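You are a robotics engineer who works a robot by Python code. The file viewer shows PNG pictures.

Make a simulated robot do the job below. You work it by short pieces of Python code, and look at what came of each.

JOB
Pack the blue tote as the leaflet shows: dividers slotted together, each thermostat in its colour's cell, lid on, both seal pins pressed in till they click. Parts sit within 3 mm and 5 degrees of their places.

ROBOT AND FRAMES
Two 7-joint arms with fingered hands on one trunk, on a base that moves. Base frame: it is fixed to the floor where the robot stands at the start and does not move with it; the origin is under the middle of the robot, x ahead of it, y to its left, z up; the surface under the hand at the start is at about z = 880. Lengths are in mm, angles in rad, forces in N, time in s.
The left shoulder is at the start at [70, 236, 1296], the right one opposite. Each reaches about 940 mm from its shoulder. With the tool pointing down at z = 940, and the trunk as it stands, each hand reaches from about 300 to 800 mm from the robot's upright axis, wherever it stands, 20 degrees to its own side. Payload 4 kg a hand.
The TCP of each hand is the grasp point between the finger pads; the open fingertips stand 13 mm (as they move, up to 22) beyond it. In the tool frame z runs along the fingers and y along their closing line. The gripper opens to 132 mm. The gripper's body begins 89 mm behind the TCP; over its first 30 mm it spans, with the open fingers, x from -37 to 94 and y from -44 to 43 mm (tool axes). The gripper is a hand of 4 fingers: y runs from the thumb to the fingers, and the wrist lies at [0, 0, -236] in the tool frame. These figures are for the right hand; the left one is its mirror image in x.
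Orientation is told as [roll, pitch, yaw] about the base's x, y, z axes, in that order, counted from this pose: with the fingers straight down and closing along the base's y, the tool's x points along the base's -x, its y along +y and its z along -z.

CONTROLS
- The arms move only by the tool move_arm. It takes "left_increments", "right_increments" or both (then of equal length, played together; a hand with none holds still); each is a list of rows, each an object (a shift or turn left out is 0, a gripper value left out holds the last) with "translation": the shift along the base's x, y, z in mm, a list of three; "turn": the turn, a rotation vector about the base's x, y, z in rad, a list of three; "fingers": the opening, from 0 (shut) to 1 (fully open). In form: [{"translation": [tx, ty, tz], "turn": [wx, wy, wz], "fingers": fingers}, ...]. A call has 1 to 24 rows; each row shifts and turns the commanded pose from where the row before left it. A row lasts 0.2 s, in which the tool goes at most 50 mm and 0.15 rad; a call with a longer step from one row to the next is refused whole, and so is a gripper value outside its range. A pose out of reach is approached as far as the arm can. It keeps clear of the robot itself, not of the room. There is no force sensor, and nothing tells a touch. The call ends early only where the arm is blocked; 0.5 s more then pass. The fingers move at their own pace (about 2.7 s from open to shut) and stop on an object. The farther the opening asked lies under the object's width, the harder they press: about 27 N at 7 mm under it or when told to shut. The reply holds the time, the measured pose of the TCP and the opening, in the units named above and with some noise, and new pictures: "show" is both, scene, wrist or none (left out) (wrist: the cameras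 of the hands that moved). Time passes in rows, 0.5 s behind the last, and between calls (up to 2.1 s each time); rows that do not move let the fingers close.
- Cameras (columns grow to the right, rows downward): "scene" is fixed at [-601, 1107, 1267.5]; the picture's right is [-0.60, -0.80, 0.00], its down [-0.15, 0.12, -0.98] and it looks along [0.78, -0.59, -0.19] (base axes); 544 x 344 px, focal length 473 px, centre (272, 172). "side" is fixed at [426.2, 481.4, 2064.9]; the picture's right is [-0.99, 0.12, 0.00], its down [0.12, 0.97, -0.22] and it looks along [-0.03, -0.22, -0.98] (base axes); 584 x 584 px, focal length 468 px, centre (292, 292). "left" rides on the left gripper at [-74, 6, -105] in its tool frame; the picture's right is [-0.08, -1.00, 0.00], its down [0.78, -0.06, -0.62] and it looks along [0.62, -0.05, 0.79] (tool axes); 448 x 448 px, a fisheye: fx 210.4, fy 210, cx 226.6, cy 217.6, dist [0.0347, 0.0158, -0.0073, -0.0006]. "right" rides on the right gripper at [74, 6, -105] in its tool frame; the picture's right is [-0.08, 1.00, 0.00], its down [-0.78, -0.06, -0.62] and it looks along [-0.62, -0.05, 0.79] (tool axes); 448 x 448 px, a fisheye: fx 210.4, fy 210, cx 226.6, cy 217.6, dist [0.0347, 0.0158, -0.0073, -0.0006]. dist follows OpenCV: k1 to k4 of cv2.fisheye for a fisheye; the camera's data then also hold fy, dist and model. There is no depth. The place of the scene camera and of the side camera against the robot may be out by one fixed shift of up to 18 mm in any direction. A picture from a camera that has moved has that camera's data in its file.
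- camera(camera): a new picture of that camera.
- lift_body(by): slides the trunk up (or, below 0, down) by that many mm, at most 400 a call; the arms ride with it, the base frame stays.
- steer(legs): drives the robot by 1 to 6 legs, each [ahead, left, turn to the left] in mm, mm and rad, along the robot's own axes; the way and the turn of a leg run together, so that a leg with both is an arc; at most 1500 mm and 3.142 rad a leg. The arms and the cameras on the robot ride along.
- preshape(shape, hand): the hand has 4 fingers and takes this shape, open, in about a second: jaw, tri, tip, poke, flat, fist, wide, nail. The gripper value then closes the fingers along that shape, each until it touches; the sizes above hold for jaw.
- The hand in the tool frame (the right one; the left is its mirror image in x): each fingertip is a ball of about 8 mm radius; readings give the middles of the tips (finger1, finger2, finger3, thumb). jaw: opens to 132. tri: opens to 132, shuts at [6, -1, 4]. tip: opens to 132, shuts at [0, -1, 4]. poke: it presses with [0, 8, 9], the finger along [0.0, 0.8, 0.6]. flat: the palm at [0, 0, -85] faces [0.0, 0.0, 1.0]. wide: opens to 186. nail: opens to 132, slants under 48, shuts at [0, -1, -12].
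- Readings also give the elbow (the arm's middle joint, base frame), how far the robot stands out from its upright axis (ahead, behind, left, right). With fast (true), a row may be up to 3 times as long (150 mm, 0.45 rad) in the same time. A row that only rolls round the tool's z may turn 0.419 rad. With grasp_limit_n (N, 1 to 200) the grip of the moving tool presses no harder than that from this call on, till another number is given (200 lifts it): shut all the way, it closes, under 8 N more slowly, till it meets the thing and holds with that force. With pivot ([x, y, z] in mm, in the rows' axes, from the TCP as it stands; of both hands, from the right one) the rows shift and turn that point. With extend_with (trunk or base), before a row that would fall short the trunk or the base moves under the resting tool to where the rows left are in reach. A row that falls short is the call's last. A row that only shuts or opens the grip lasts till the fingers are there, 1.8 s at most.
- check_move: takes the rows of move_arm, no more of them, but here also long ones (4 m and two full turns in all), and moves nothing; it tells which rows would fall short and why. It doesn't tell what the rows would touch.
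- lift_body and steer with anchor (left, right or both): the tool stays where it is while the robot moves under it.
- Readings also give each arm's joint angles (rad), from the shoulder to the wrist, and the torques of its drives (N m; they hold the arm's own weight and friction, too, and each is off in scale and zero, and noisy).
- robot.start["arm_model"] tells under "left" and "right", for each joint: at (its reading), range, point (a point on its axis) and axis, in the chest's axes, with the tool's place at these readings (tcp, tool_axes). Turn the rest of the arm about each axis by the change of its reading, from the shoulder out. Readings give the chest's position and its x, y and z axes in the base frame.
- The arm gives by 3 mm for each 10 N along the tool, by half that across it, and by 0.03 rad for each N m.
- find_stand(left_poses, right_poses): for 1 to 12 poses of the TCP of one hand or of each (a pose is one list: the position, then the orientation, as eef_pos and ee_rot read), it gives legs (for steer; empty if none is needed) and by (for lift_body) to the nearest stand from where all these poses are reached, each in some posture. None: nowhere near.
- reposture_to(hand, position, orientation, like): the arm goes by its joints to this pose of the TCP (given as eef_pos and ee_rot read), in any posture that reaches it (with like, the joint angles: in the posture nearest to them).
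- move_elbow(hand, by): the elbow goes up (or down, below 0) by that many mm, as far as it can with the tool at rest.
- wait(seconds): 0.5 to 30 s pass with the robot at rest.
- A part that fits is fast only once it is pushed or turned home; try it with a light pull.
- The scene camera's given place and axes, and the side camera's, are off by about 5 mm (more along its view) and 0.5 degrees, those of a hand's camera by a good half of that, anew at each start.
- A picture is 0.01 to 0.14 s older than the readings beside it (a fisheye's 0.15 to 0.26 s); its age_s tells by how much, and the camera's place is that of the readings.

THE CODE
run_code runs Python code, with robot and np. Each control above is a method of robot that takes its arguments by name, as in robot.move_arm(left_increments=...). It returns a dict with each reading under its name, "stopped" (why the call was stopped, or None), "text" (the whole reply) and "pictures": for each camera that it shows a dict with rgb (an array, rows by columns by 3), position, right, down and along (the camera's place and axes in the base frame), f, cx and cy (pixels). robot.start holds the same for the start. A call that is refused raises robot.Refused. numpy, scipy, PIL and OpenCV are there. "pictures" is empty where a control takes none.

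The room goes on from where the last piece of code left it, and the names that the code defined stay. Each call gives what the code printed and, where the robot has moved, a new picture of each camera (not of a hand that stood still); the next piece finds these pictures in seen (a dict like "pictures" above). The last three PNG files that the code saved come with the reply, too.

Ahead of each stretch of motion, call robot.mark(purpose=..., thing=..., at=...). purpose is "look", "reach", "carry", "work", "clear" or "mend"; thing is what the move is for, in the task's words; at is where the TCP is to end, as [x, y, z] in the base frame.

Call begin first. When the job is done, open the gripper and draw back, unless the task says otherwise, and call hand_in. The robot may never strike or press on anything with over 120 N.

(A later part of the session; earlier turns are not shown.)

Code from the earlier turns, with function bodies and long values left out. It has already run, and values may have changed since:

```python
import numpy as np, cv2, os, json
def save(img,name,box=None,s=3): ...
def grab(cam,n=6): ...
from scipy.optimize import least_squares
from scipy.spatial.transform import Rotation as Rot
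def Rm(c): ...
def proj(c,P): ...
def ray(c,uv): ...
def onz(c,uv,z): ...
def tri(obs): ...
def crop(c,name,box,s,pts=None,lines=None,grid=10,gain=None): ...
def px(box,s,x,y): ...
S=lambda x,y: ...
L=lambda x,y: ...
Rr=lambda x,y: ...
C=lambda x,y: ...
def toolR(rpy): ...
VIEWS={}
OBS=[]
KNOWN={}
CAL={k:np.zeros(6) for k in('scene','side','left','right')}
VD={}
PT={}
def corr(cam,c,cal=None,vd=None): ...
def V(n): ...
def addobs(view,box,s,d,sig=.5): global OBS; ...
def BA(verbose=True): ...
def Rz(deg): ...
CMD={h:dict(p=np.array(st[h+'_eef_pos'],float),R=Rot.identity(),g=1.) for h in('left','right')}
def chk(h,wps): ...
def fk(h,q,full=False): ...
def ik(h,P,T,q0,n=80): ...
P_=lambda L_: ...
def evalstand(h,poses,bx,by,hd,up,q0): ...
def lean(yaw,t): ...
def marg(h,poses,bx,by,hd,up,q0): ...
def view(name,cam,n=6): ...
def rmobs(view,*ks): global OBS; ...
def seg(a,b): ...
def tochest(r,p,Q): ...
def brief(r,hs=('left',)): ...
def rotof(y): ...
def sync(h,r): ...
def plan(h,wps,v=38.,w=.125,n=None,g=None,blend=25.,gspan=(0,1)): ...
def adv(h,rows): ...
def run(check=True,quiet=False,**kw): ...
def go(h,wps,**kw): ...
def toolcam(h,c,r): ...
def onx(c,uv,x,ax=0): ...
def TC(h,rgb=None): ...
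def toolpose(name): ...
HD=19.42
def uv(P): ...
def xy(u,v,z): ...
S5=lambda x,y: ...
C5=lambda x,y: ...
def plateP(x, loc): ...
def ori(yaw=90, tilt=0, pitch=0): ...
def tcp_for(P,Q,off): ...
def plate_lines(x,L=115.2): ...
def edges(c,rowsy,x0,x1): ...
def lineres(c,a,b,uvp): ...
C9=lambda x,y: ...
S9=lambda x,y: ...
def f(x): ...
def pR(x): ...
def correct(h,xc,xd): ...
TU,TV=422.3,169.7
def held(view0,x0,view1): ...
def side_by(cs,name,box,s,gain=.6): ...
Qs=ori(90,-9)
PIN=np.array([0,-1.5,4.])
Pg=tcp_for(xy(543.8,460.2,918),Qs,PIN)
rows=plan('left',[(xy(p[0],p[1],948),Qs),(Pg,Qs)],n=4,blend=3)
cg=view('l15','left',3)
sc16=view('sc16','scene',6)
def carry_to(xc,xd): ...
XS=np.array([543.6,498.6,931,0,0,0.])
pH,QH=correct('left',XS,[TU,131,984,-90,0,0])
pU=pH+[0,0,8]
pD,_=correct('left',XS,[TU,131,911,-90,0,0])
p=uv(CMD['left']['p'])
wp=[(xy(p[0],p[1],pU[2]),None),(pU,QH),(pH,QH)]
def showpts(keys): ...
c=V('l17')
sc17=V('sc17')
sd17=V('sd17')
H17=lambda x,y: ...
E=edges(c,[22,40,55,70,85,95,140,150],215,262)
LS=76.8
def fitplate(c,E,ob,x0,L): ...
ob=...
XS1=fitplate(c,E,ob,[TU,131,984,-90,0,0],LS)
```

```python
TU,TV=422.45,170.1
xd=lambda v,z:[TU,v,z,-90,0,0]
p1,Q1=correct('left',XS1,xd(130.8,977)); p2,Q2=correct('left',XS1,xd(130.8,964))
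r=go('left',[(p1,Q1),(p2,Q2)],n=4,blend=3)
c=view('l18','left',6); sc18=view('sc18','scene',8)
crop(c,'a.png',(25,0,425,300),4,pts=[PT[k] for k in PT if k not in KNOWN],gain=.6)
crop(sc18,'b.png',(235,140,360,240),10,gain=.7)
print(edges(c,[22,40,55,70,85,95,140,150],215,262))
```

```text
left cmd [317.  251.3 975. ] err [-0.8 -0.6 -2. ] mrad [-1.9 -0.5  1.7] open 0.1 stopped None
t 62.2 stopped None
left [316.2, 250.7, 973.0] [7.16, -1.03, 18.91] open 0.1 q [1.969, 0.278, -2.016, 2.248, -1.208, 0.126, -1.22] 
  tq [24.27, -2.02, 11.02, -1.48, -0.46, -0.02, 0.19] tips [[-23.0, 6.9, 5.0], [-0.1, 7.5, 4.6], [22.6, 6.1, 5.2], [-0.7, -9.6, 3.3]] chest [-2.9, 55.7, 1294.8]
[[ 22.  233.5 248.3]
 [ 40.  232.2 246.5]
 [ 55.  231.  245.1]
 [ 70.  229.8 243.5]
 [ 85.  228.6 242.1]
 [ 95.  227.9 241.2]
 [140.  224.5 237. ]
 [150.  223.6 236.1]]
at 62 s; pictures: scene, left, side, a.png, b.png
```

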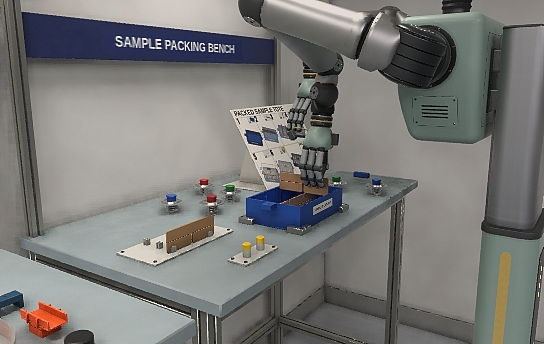

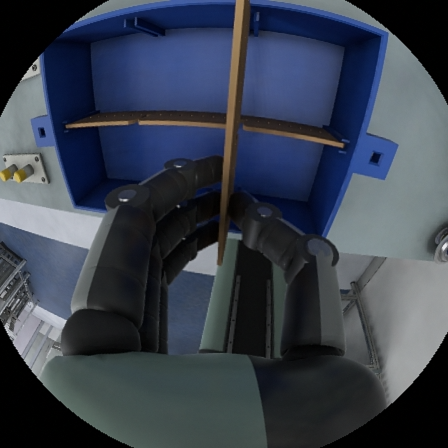

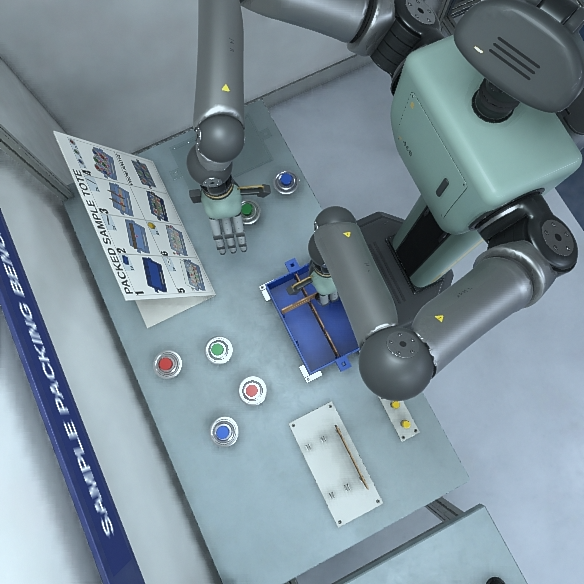

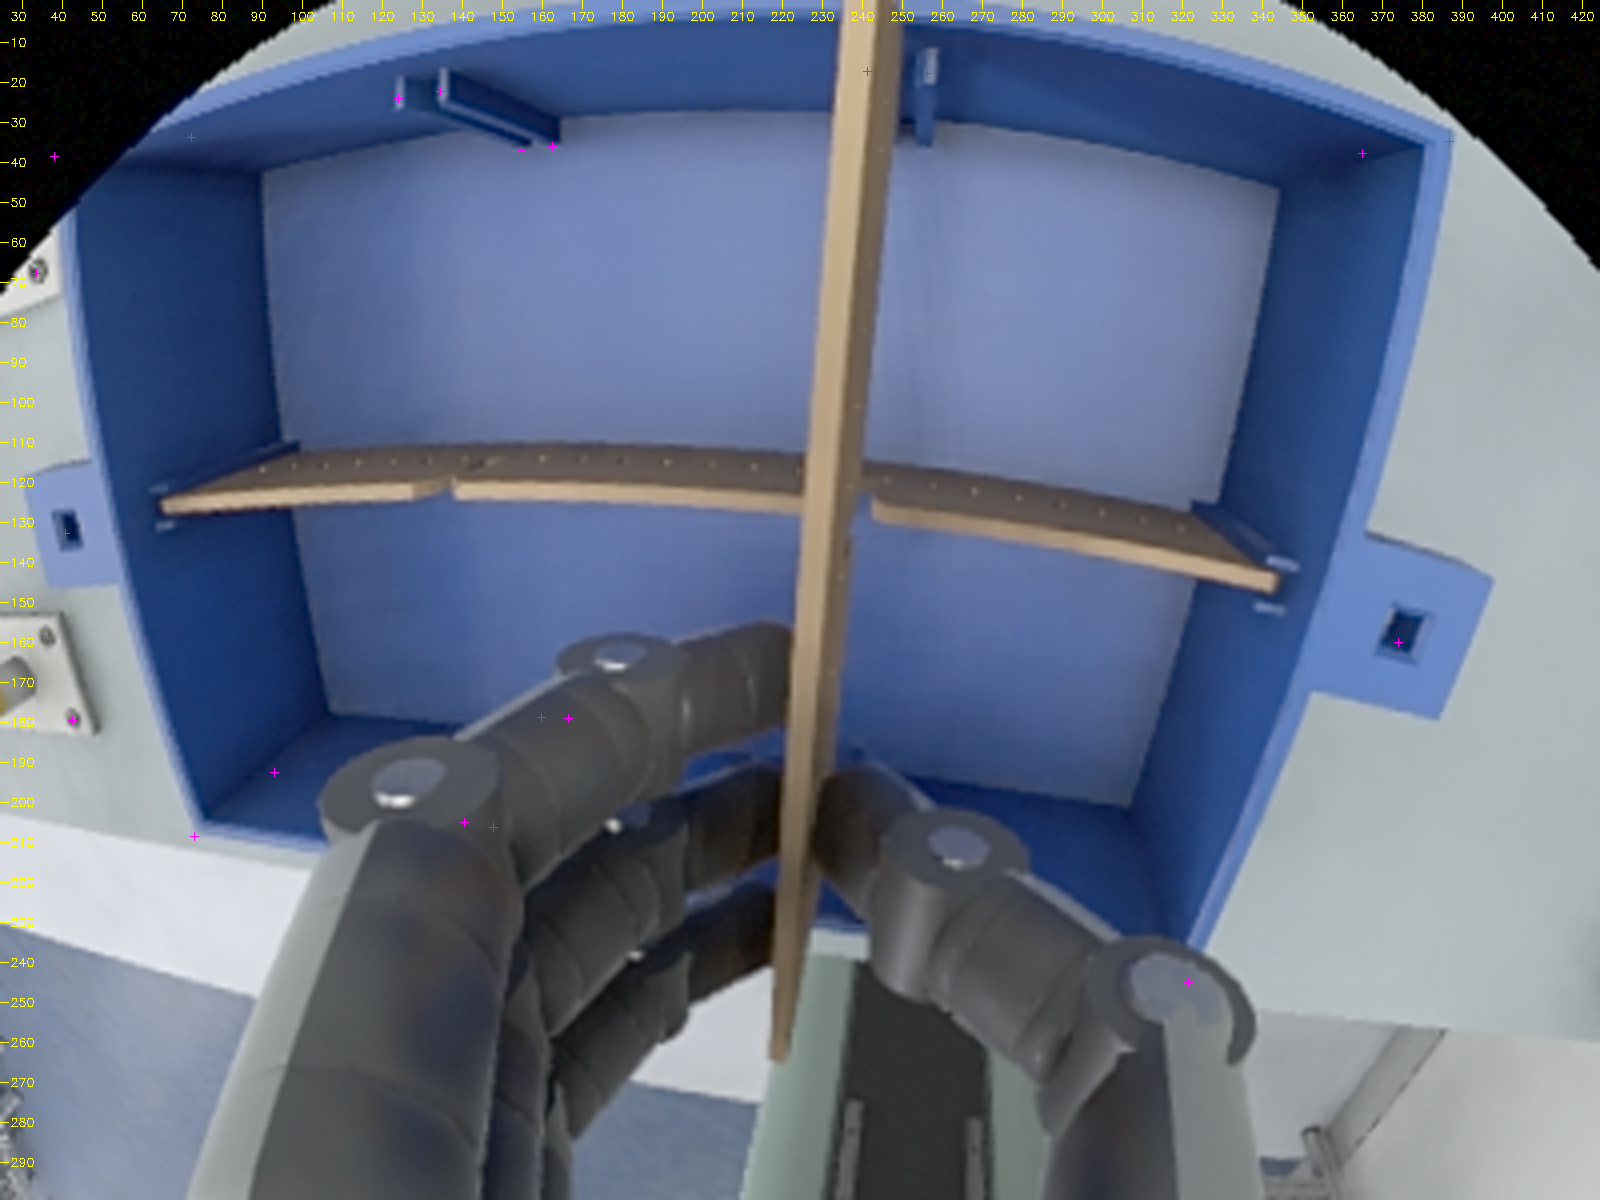

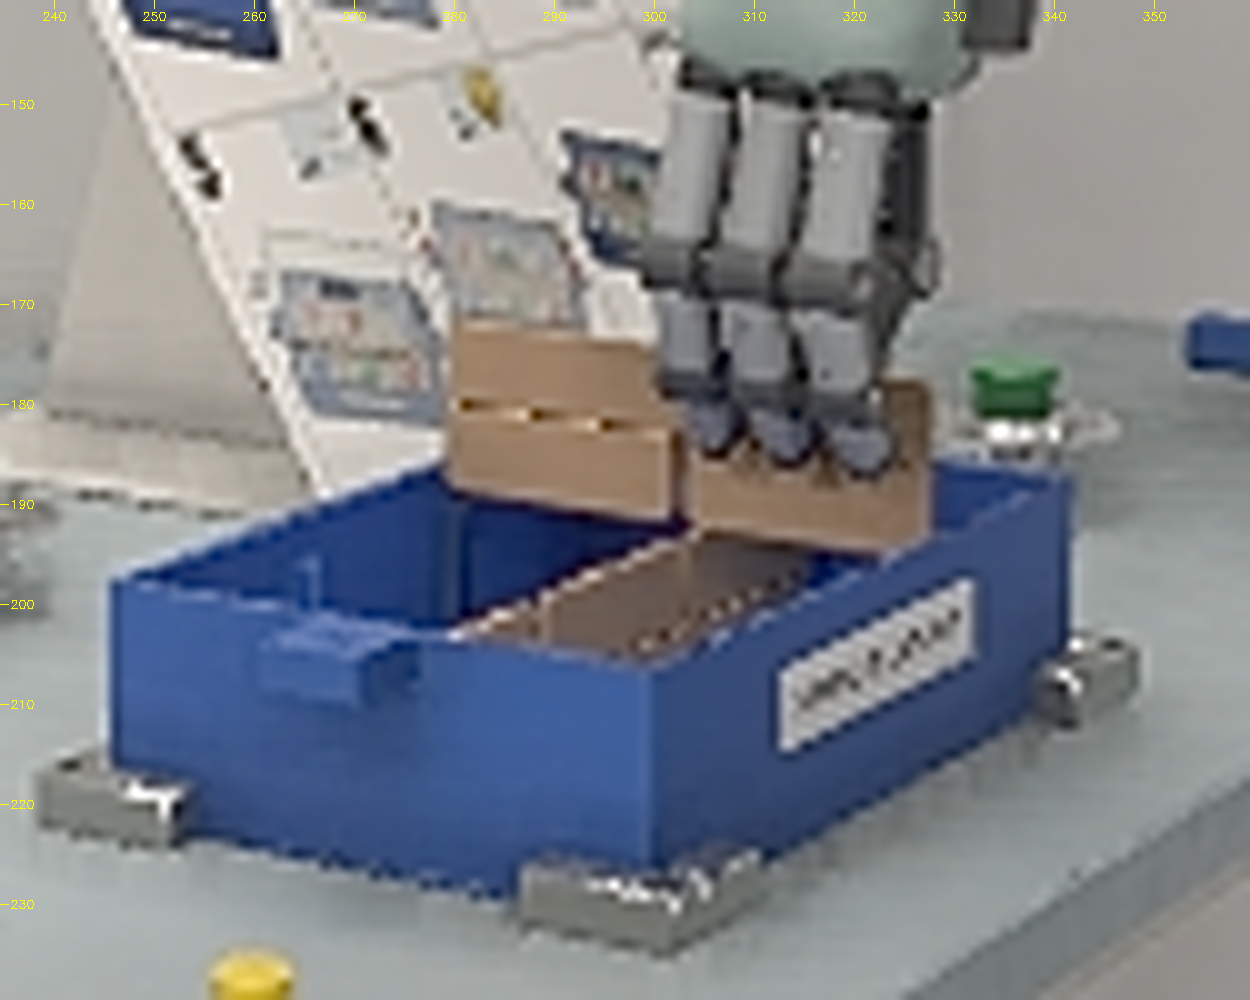

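```python
def reg(name,box,s,d,sig=.5):
    addobs(name,box,s,d,sig); cam,c0=VIEWS[name]; ob=[o for o in OBS if o[0]==name and o[1] in PT]
    f=lambda x:np.r_[((proj(corr(cam,c0,None,x),[PT[o[1]] for o in ob])-[o[2] for o in ob])/np.array([o[3] for o in ob])[:,None]).ravel(),x/np.array([.8,.8,.8,2,2,2])]
    s_=least_squares(f,np.zeros(6),loss='soft_l1',f_scale=2); VD[name]=s_.x; print(name,s_.x,'res',s_.fun[:-6]*sig)
reg('l18',(25,0),4,dict(toteFR=(1453,134),toteNL=(196,837),holeL=(66,529),holeR=(1403,633),gFLa=(401,92),gFLb=(443,85),gFRb=(931,66),bFRb=(925,147),bFLa=(524,147),bFLb=(555,143),ppFR=(47,636),ppNR=(73,718),rkNR=(38,270)))
def held(view0,x0,view1):
    p0,T0=toolpose(view0); p1,T1=toolpose(view1); D=T1@T0.T
    cc=p1+D@(xy(*x0[:3])-p0); e=(Rz(-HD)*Rot.from_matrix(D)*pR(x0)).as_euler('ZXY',degrees=True)
    return np.r_[uv(cc),e[0],-e[2],e[1]]
X18=held('l17',XS1,'l18'); print(np.round(X18,2).tolist())
for l in((0,-LS,-24),(0,LS,-24)): print(l,uv(plateP(X18,l)))
c=V('l18'); H=lambda x,y:px((25,0),4,x,y)
print('slot mouths',[uv(onz(c,H(*q),935)) for q in((413,490),(453,490),(874,509))],'rib',uv(onz(c,H(931,66),935.5)))
crop(V('sc18'),'b.png',(265,160,340,210),16,gain=.7,lines=plate_lines(X18,LS))
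```

```text
l18 [-1.3  0.1  0.1  0.6 -0.1 -1.7] res [-0.3  0.2 -0.  -0.9  0.1  0.1 -0.1  0.7 -0.1  0.2  0.   0.1 -0.1  0.1
  0.2 -0.6  0.  -0.3  0.  -0.3 -0.1  0.4  0.   0.1 -0.2  0.1]
[422.12, 132.28, 963.89, -89.78, 0.05, 0.18]
(0, -76.8, -24) [345.4 132.  939.7]
(0, 76.8, -24) [499.  132.5 940.1]
slot mouths [array([423.1, 214.6, 935. ]), array([423. , 205.8, 935. ]), array([423.7, 128.3, 935. ])] rib [496.9 126.5 935.5]
at 62 s; pictures: b.png
```

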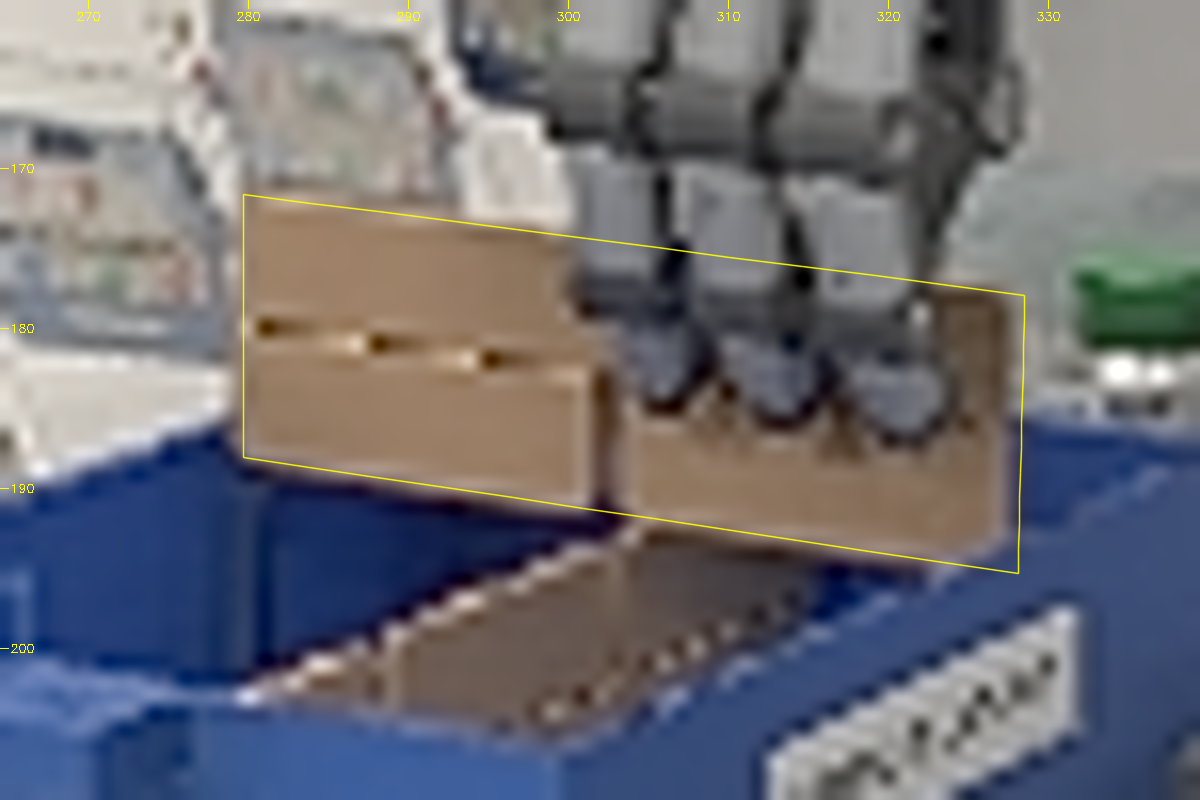

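```python
p1,Q1=correct('left',X18,[422.6,130.7,963,-90,0,0]); p2,Q2=correct('left',X18,[422.6,130.7,943,-90,0,0])
r=run(left=plan('left',[(p1,Q1)],n=1)+[dict(translation=[0,0,-3]),dict(translation=[0,0,-5]),dict(translation=[0,0,-6]),dict(translation=[0,0,-6])])
c=view('l19','left',4); sc19=view('sc19','scene',8)
crop(c,'a.png',(25,0,425,300),4,pts=[PT[k] for k in PT if k not in KNOWN],gain=.6)
crop(sc19,'b.png',(265,160,340,210),16,gain=.7,lines=plate_lines(xd(130.8,943),LS))
print(edges(c,[22,40,55,70,85,95,140,150],215,262))
```

```text
left cmd [318.  250.1 954.2] err [ 0.  -1.3  0.8] mrad [ 0.9 -5.  -2.5] open 0.1 stopped None
t 63.6 stopped None
left [318.0, 248.8, 955.0] [7.28, -1.15, 18.45] open 0.1 q [1.925, 0.257, -2.042, 2.224, -1.196, 0.077, -1.232] 
  tq [24.52, -1.6, 10.74, -2.13, -0.48, -0.63, 0.13] tips [[-23.0, 6.9, 5.0], [-0.1, 7.5, 4.6], [22.6, 6.1, 5.2], [-0.7, -9.6, 3.3]] chest [-3.3, 55.5, 1294.8]
[[ 22.  232.8 245.4]
 [ 40.  231.7 244.2]
 [ 55.  230.5 242.8]
 [ 70.  229.4 241.4]
 [ 85.  228.4 240.1]
 [ 95.  227.9 239.2]
 [140.  224.7 235.2]
 [150.  223.9 234.2]]
at 64 s; pictures: scene, left, side, a.png, b.png
```

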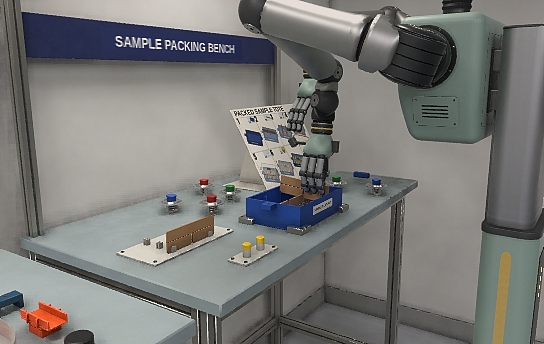

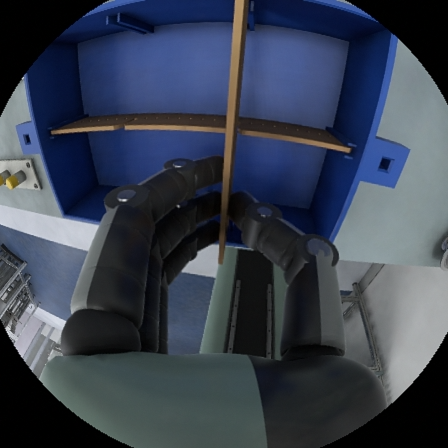

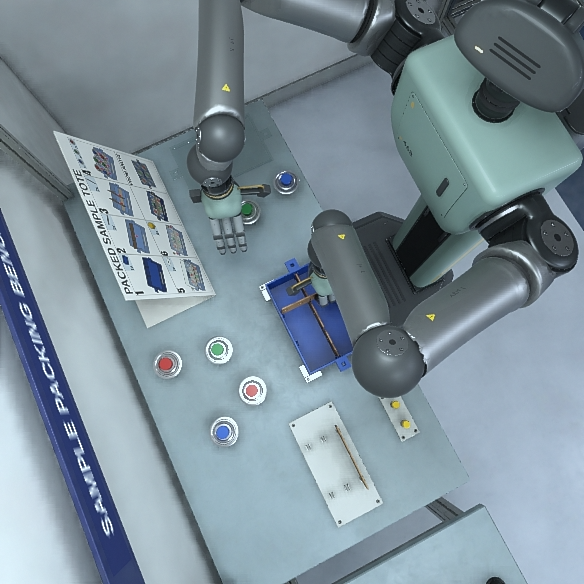

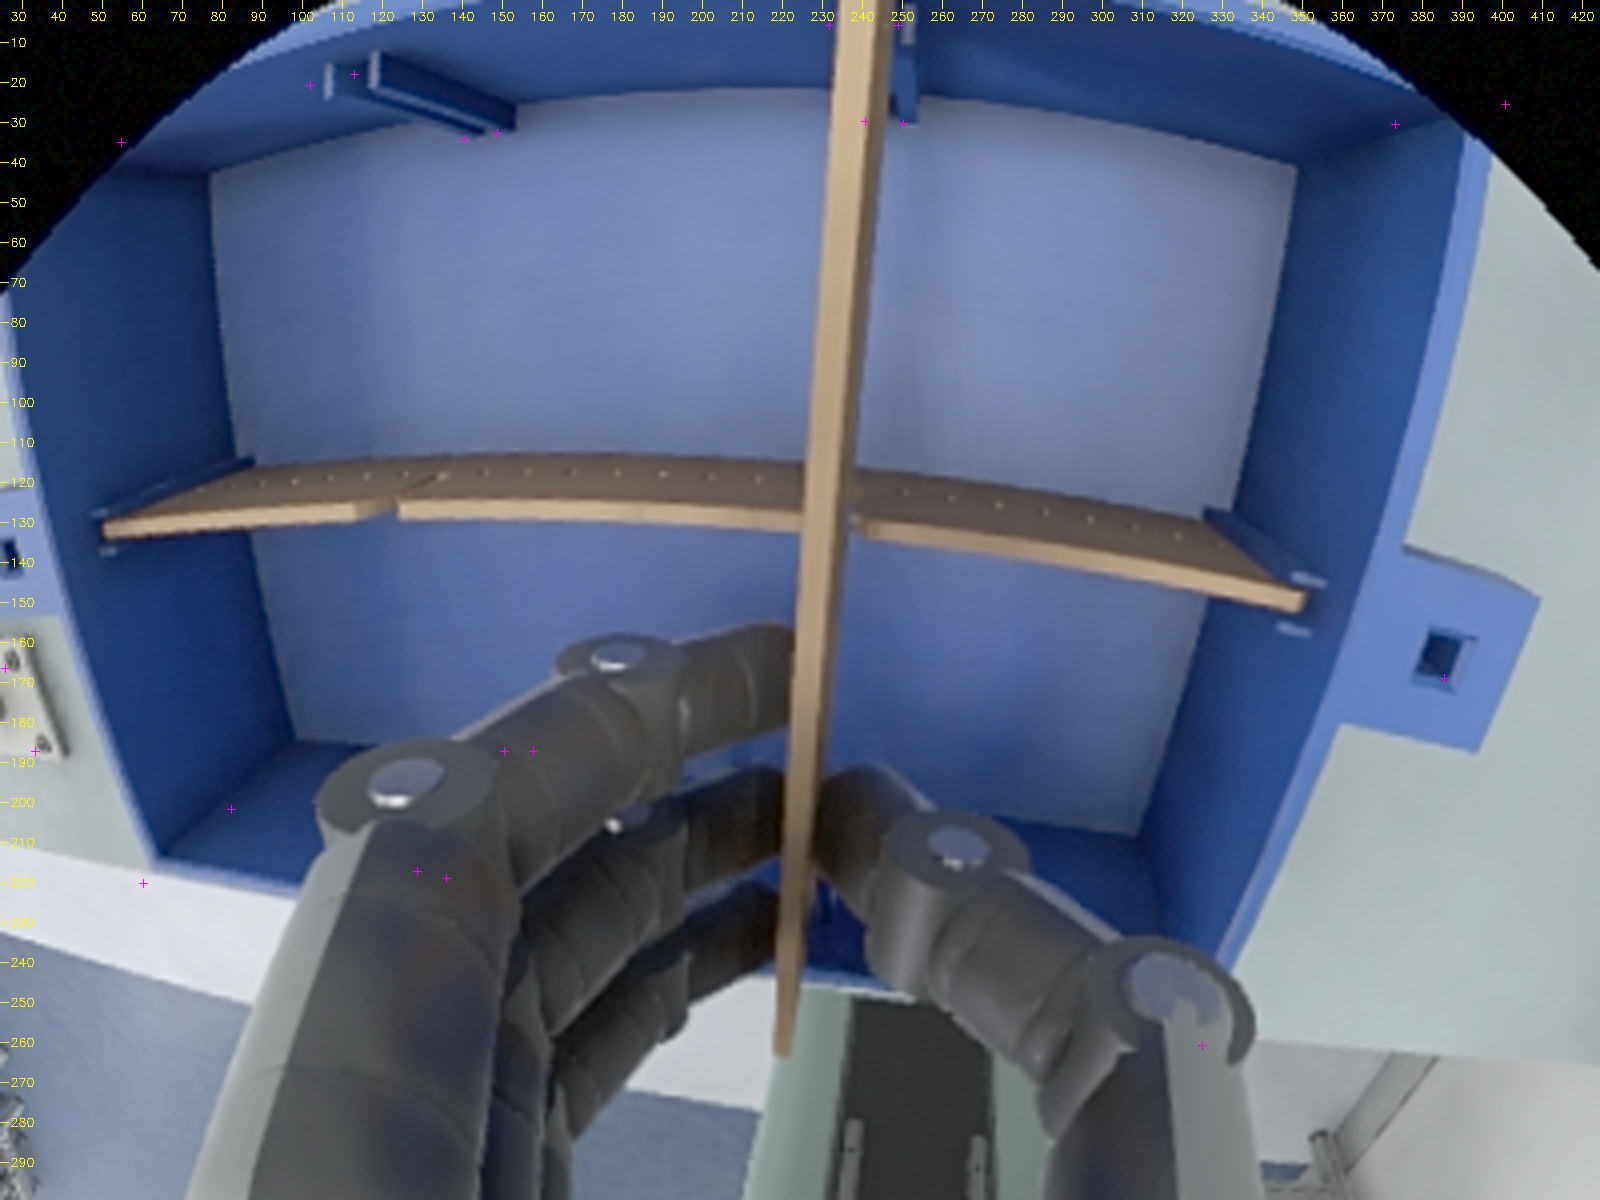

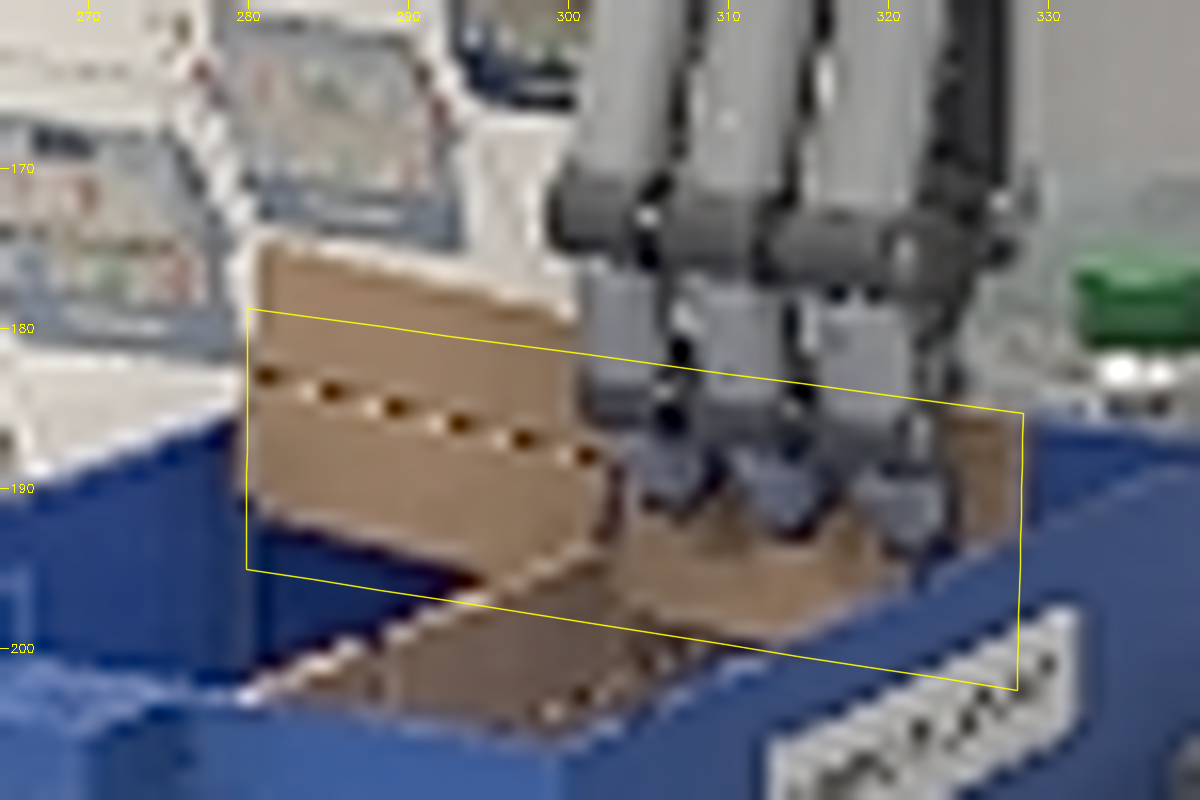

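```python
reg('l19',(25,0),4,dict(toteNL=(152,869),holeR=(1443,659),gFLa=(329,81),gFLb=(374,70),gFRb=(909,24),bFRb=(907,123),bFLa=(477,134),bFLb=(511,130),ppFR=(12,659),ppNR=(43,743)))
c=V('l19'); sc19=V('sc19'); sd19=view('sd19','side',8)
print('hand',uv(toolpose('l19')[0]),uv(toolpose('l18')[0]),held('l17',XS1,'l19'))
crop(c,'a.png',(215,0,275,150),8,gain=.55,lines=[(xy(500.4,120,z),xy(500.4,142,z)) for z in(935.5,886.5)]+[(xy(494.4,130.8,935.5),xy(500.4,130.8,935.5))])
crop(sd19,'b.png',(265,280,325,330),18,gain=.7,lines=[(xy(500.4,100,947),xy(500.4,160,947))],pts=[xy(500.4,130.8,935)])
crop(c,'c.png',(200,180,260,275),10,gain=.45)
```

```text
l19 [-1.6  0.4  3.6  0.9  0.  -0.4] res [ 0.3  0.4 -0.5  0.6  0.  -0.4 -0.3 -0.3 -0.3  0.3  0.7 -0.6 -0.   0.2
 -0.3 -0.2  0.3  0.3 -0.1 -0.1]
hand [383.2 130.4 958.8] [384.  132.5 975. ] [421.3 129.8 947.5 -90.3  -0.    0.1]
at 64 s; pictures: a.png, b.png, c.png
```

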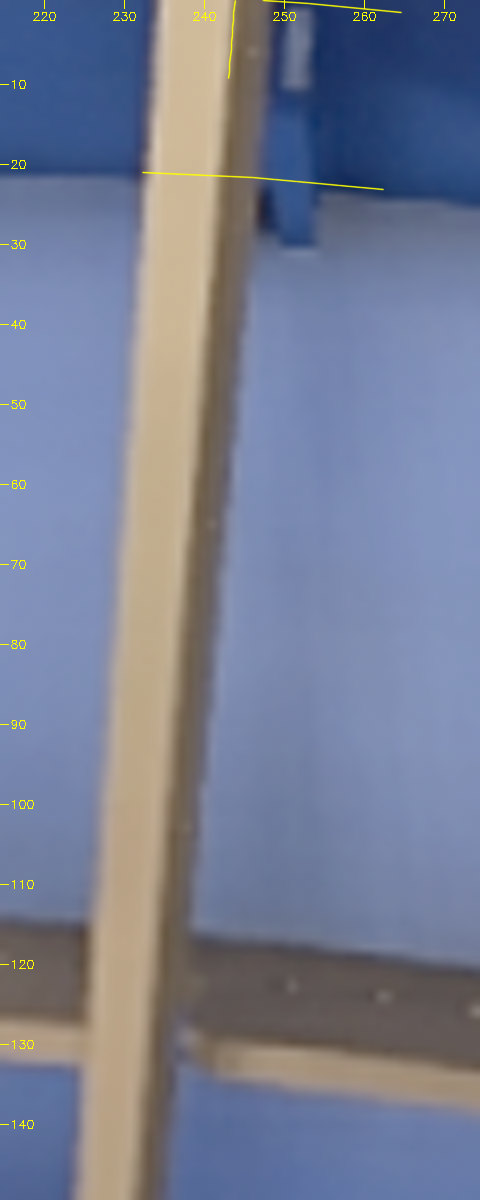

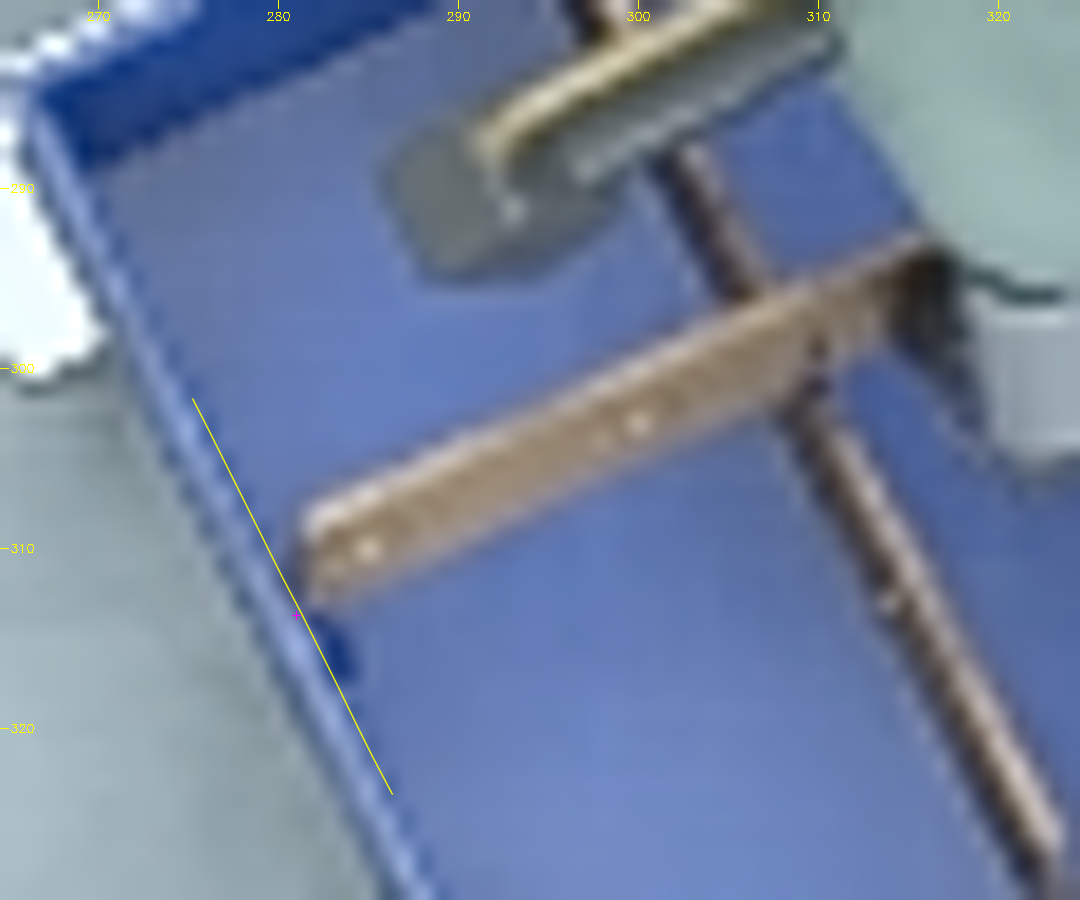

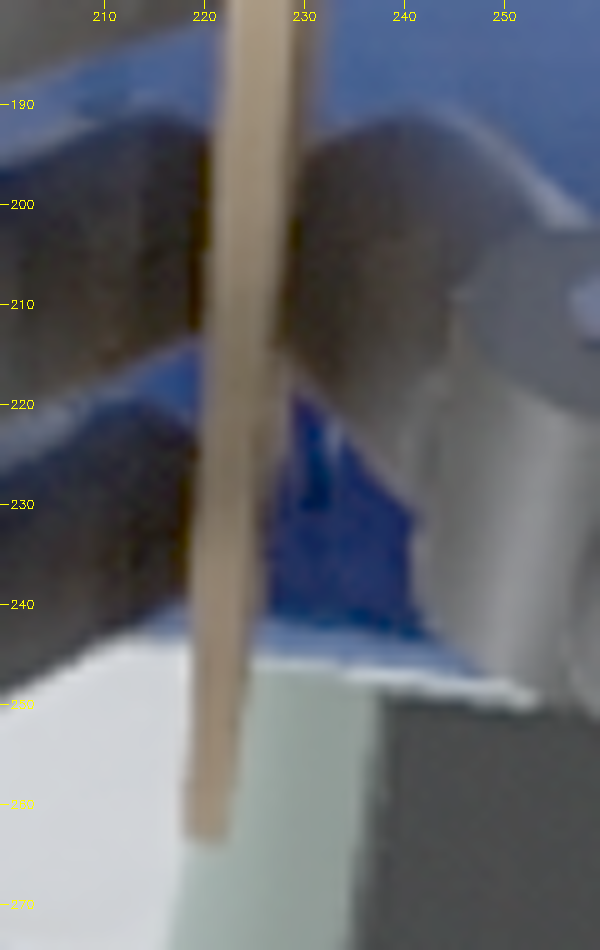

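```python
r=robot.wait(seconds=.5); brief(r)
c=view('l20','left',6); sc20=view('sc20','scene',8); sd20=view('sd20','side',8)
print(VIEWS['l20'][1]['age_s'],np.abs(c['rgb'].astype(float)-VIEWS['l19'][1]['rgb']).mean())
crop(c,'a.png',(25,0,425,300),4,pts=[PT[k] for k in PT if k not in KNOWN],gain=.6)
crop(sc20,'b.png',(265,160,340,210),16,gain=.7)
E=edges(c,[22,40,55,70,85,95,140,150],215,262); print(E)
```

```text
t 64.1 stopped None
left [318.0, 248.8, 955.1] [7.28, -1.15, 18.45] open 0.1 q [1.925, 0.257, -2.042, 2.224, -1.196, 0.077, -1.23] 
  tq [24.8, -1.21, 10.95, -2.13, -0.46, -0.63, 0.09] tips [[-23.0, 6.9, 5.0], [-0.1, 7.5, 4.6], [22.6, 6.1, 5.2], [-0.7, -9.6, 3.3]] chest [-4.2, 54.3, 1295.4]
0.198 3.618416507227891
[[ 22.  231.2 245. ]
 [ 40.  230.  243.5]
 [ 55.  229.2 242.3]
 [ 70.  228.2 241.1]
 [ 85.  227.3 239.7]
 [ 95.  226.6 238.8]
 [140.  223.7 234.5]
 [150.  223.3 234. ]]
at 64 s; pictures: scene, side, a.png, b.png
```

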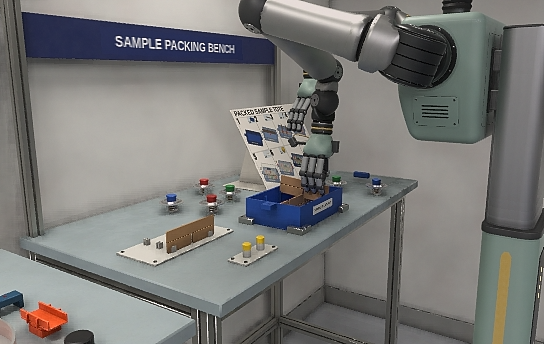

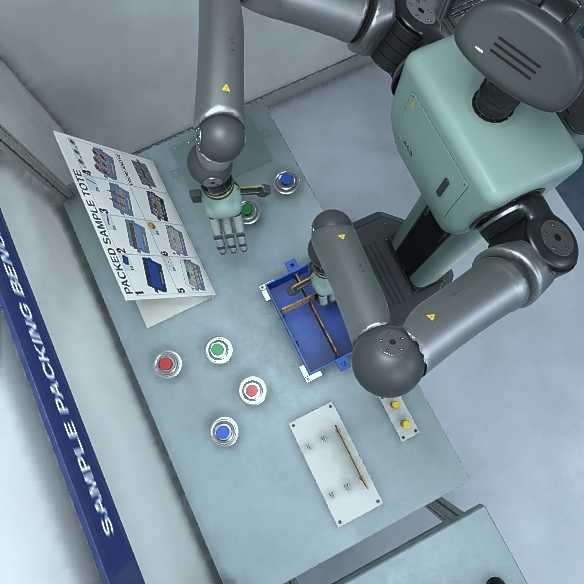

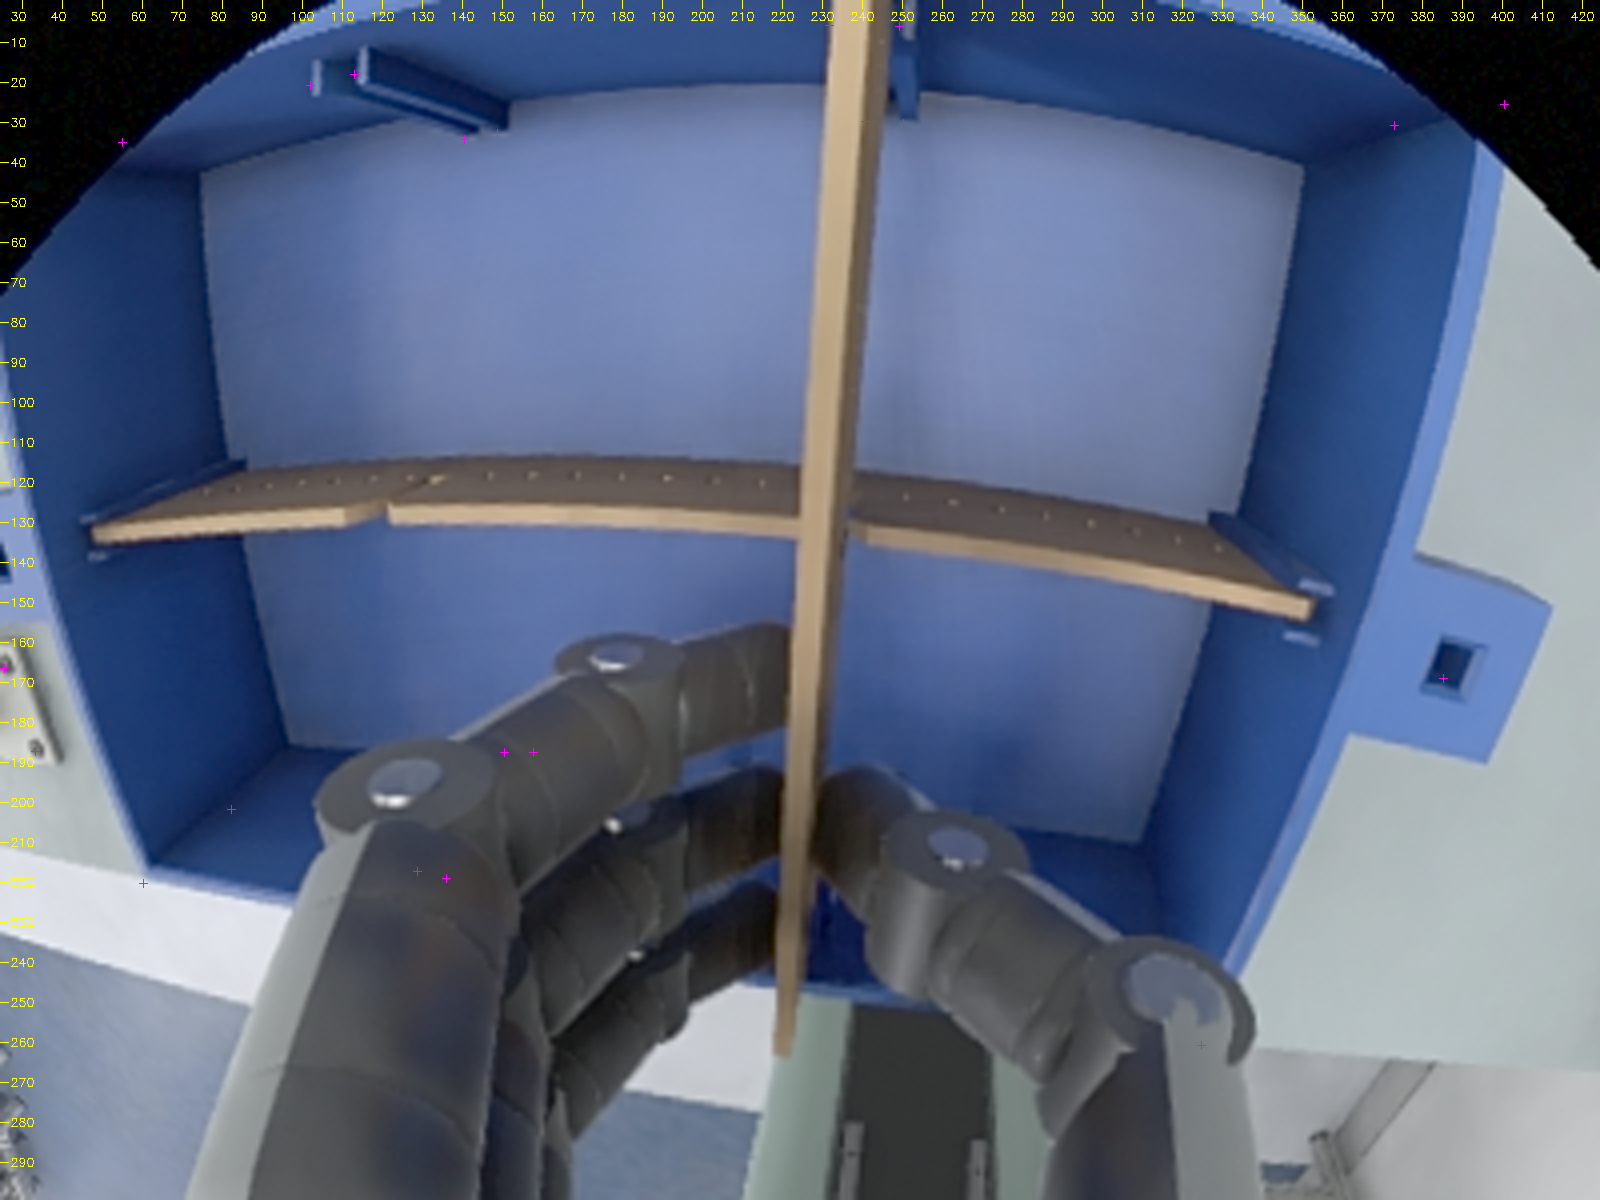

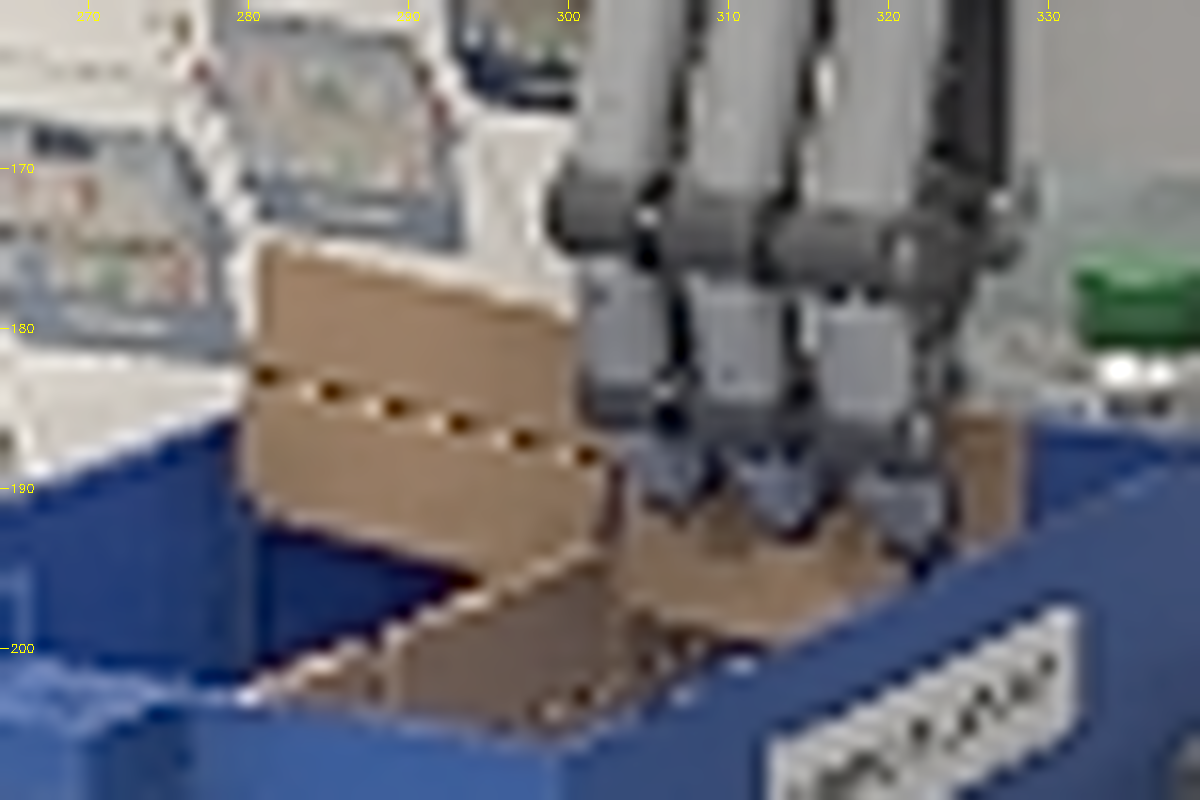

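```python
reg('l20',(25,0),4,dict(toteNL=(141,877),holeR=(1453,669),gFLa=(317,77),gFLb=(363,66),bFRb=(909,121),bFLa=(471,134),bFLb=(505,128),ppFR=(5,663),ppNR=(36,749)))
c=V('l20'); sc20=V('sc20'); sd20=V('sd20'); C16=lambda x,y:px((265,160),16,x,y); S18=lambda x,y:px((265,280),18,x,y); H=lambda x,y:px((25,0),4,x,y)
ob=[(sc20,(-1.5,LS,24),C16(256,235),.6),(sc20,(-1.5,LS,-24),C16(234,508),.6),(sc20,(0,-LS,24),C16(1031,420),.6),(sc20,(-1.5,0,0),C16(611,460),.6),(sd20,(0,LS,24),S18(300,524),.5),(sd20,(-1.5,LS,-24),S18(322,622),.6),(c,(0,-LS+1,24),H(783,1057),.3)]
X20=fitplate(c,E,ob,[TU,131,948,-90,0,5],LS)
print('hand',uv(toolpose('l20')[0]),'unslipped',held('l17',XS1,'l20'))
print('long top',[uv(onz(c,H(*q),935)) for q in((93,535),(390,515),(870,536),(1313,609))])
q=np.array(r['left_joint angles']); P,T,pp,ax=fk('left',q,True); M=np.array(r['chest axes']); print('j5,j6 axes',uv(M.T@ax[4])*100,uv(M.T@ax[5])*100)
```

```text
l20 [-1.7  0.5  0.4  1.  -1.1  0.3] res [ 0.9  0.5 -0.7  0.5  0.2 -0.1 -0.2 -0.1  0.2 -0.6 -0.2 -0.2 -0.4 -0.1
  0.2  0.4 -0.  -0.4]
[421.96, 130.22, 949.02, -90.17, -1.81, 5.14] [ 0.   0.6 -0.3 -0.8  0.3  0.1  0.6  0.3  1.2  1.  -2.   0.7 -0.8  0.1
 -0.   0.   0.2  0.2  0.1  0.  -0.8 -0.6  0.2  0.2  0.3  0.2  0.1 -0.
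 -0.6 -0.3] [0.6 0.1 0.6 0.1 0.2 0.5]
(0, -76.8, 24) [343.3 129.7 966. ]
(0, 76.8, 24) [496.3 129.2 979.8]
(0, -76.8, -24) [347.6 131.2 918.2]
(0, 76.8, -24) [500.6 130.7 932. ]
hand [383.3 130.4 955.5] unslipped [421.5 129.8 944.4 -90.2  -0.    0.2]
long top [array([422.9, 283.5, 935. ]), array([423. , 204.9, 935. ]), array([422.9, 125.3, 935. ]), array([423.5,  55.6, 935. ])]
j5,j6 axes [-93.3  35.6  -5.5] [34.7 92.9 12.8]
at 64 s; pictures: none, as the robot has not moved
```

```python
robot.mark(purpose='mend',thing='short divider',at=xy(386,131.5,922).tolist())
p1,Q1=correct('left',[422.3,129.8,949,-90.2,0,5.0],[422.2,130.8,957.5,-90,0,0]); print(uv(p1))
r=run(left=plan('left',[(p1,Q1)],n=4)+[{},{}])
c=view('l21','left',6); sc21=view('sc21','scene',8); sd21=view('sd21','side',8)
crop(c,'a.png',(25,0,425,300),4,pts=[PT[k] for k in PT if k not in KNOWN],gain=.6)
crop(sc21,'b.png',(265,160,340,210),16,gain=.7)
crop(sd21,'c.png',(265,280,325,330),18,gain=.7)
E=edges(c,[22,40,55,70,85,95,140,150],215,262); print(E)
```

```text
[383.5 131.  966.1]
left cmd [318.2 251.1 966.1] err [ 0.5 -0.4  0.3] mrad [-0.3 -4.6 -2.8] open 0.1 stopped None
t 65.3 stopped None
left [318.7, 250.7, 966.4] [7.16, 3.9, 18.62] open 0.1 q [1.937, 0.29, -2.026, 2.175, -1.199, 0.195, -1.311] 
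  tq [24.78, -2.1, 11.17, -1.49, -0.42, 0.03, 0.16] tips [[-23.0, 6.9, 5.0], [-0.1, 7.5, 4.6], [22.6, 6.1, 5.2], [-0.7, -9.6, 3.3]] chest [-3.9, 54.6, 1294.3]
[[ 22.  232.1 248.3]
 [ 40.  230.7 246.8]
 [ 55.  229.5 245.3]
 [ 70.  228.4 244. ]
 [ 85.  227.3 242.6]
 [ 95.  226.7 241.5]
 [140.  223.5 237.1]
 [150.  222.5 236.2]]
at 65 s; pictures: scene, left, side, a.png, b.png, c.png
```

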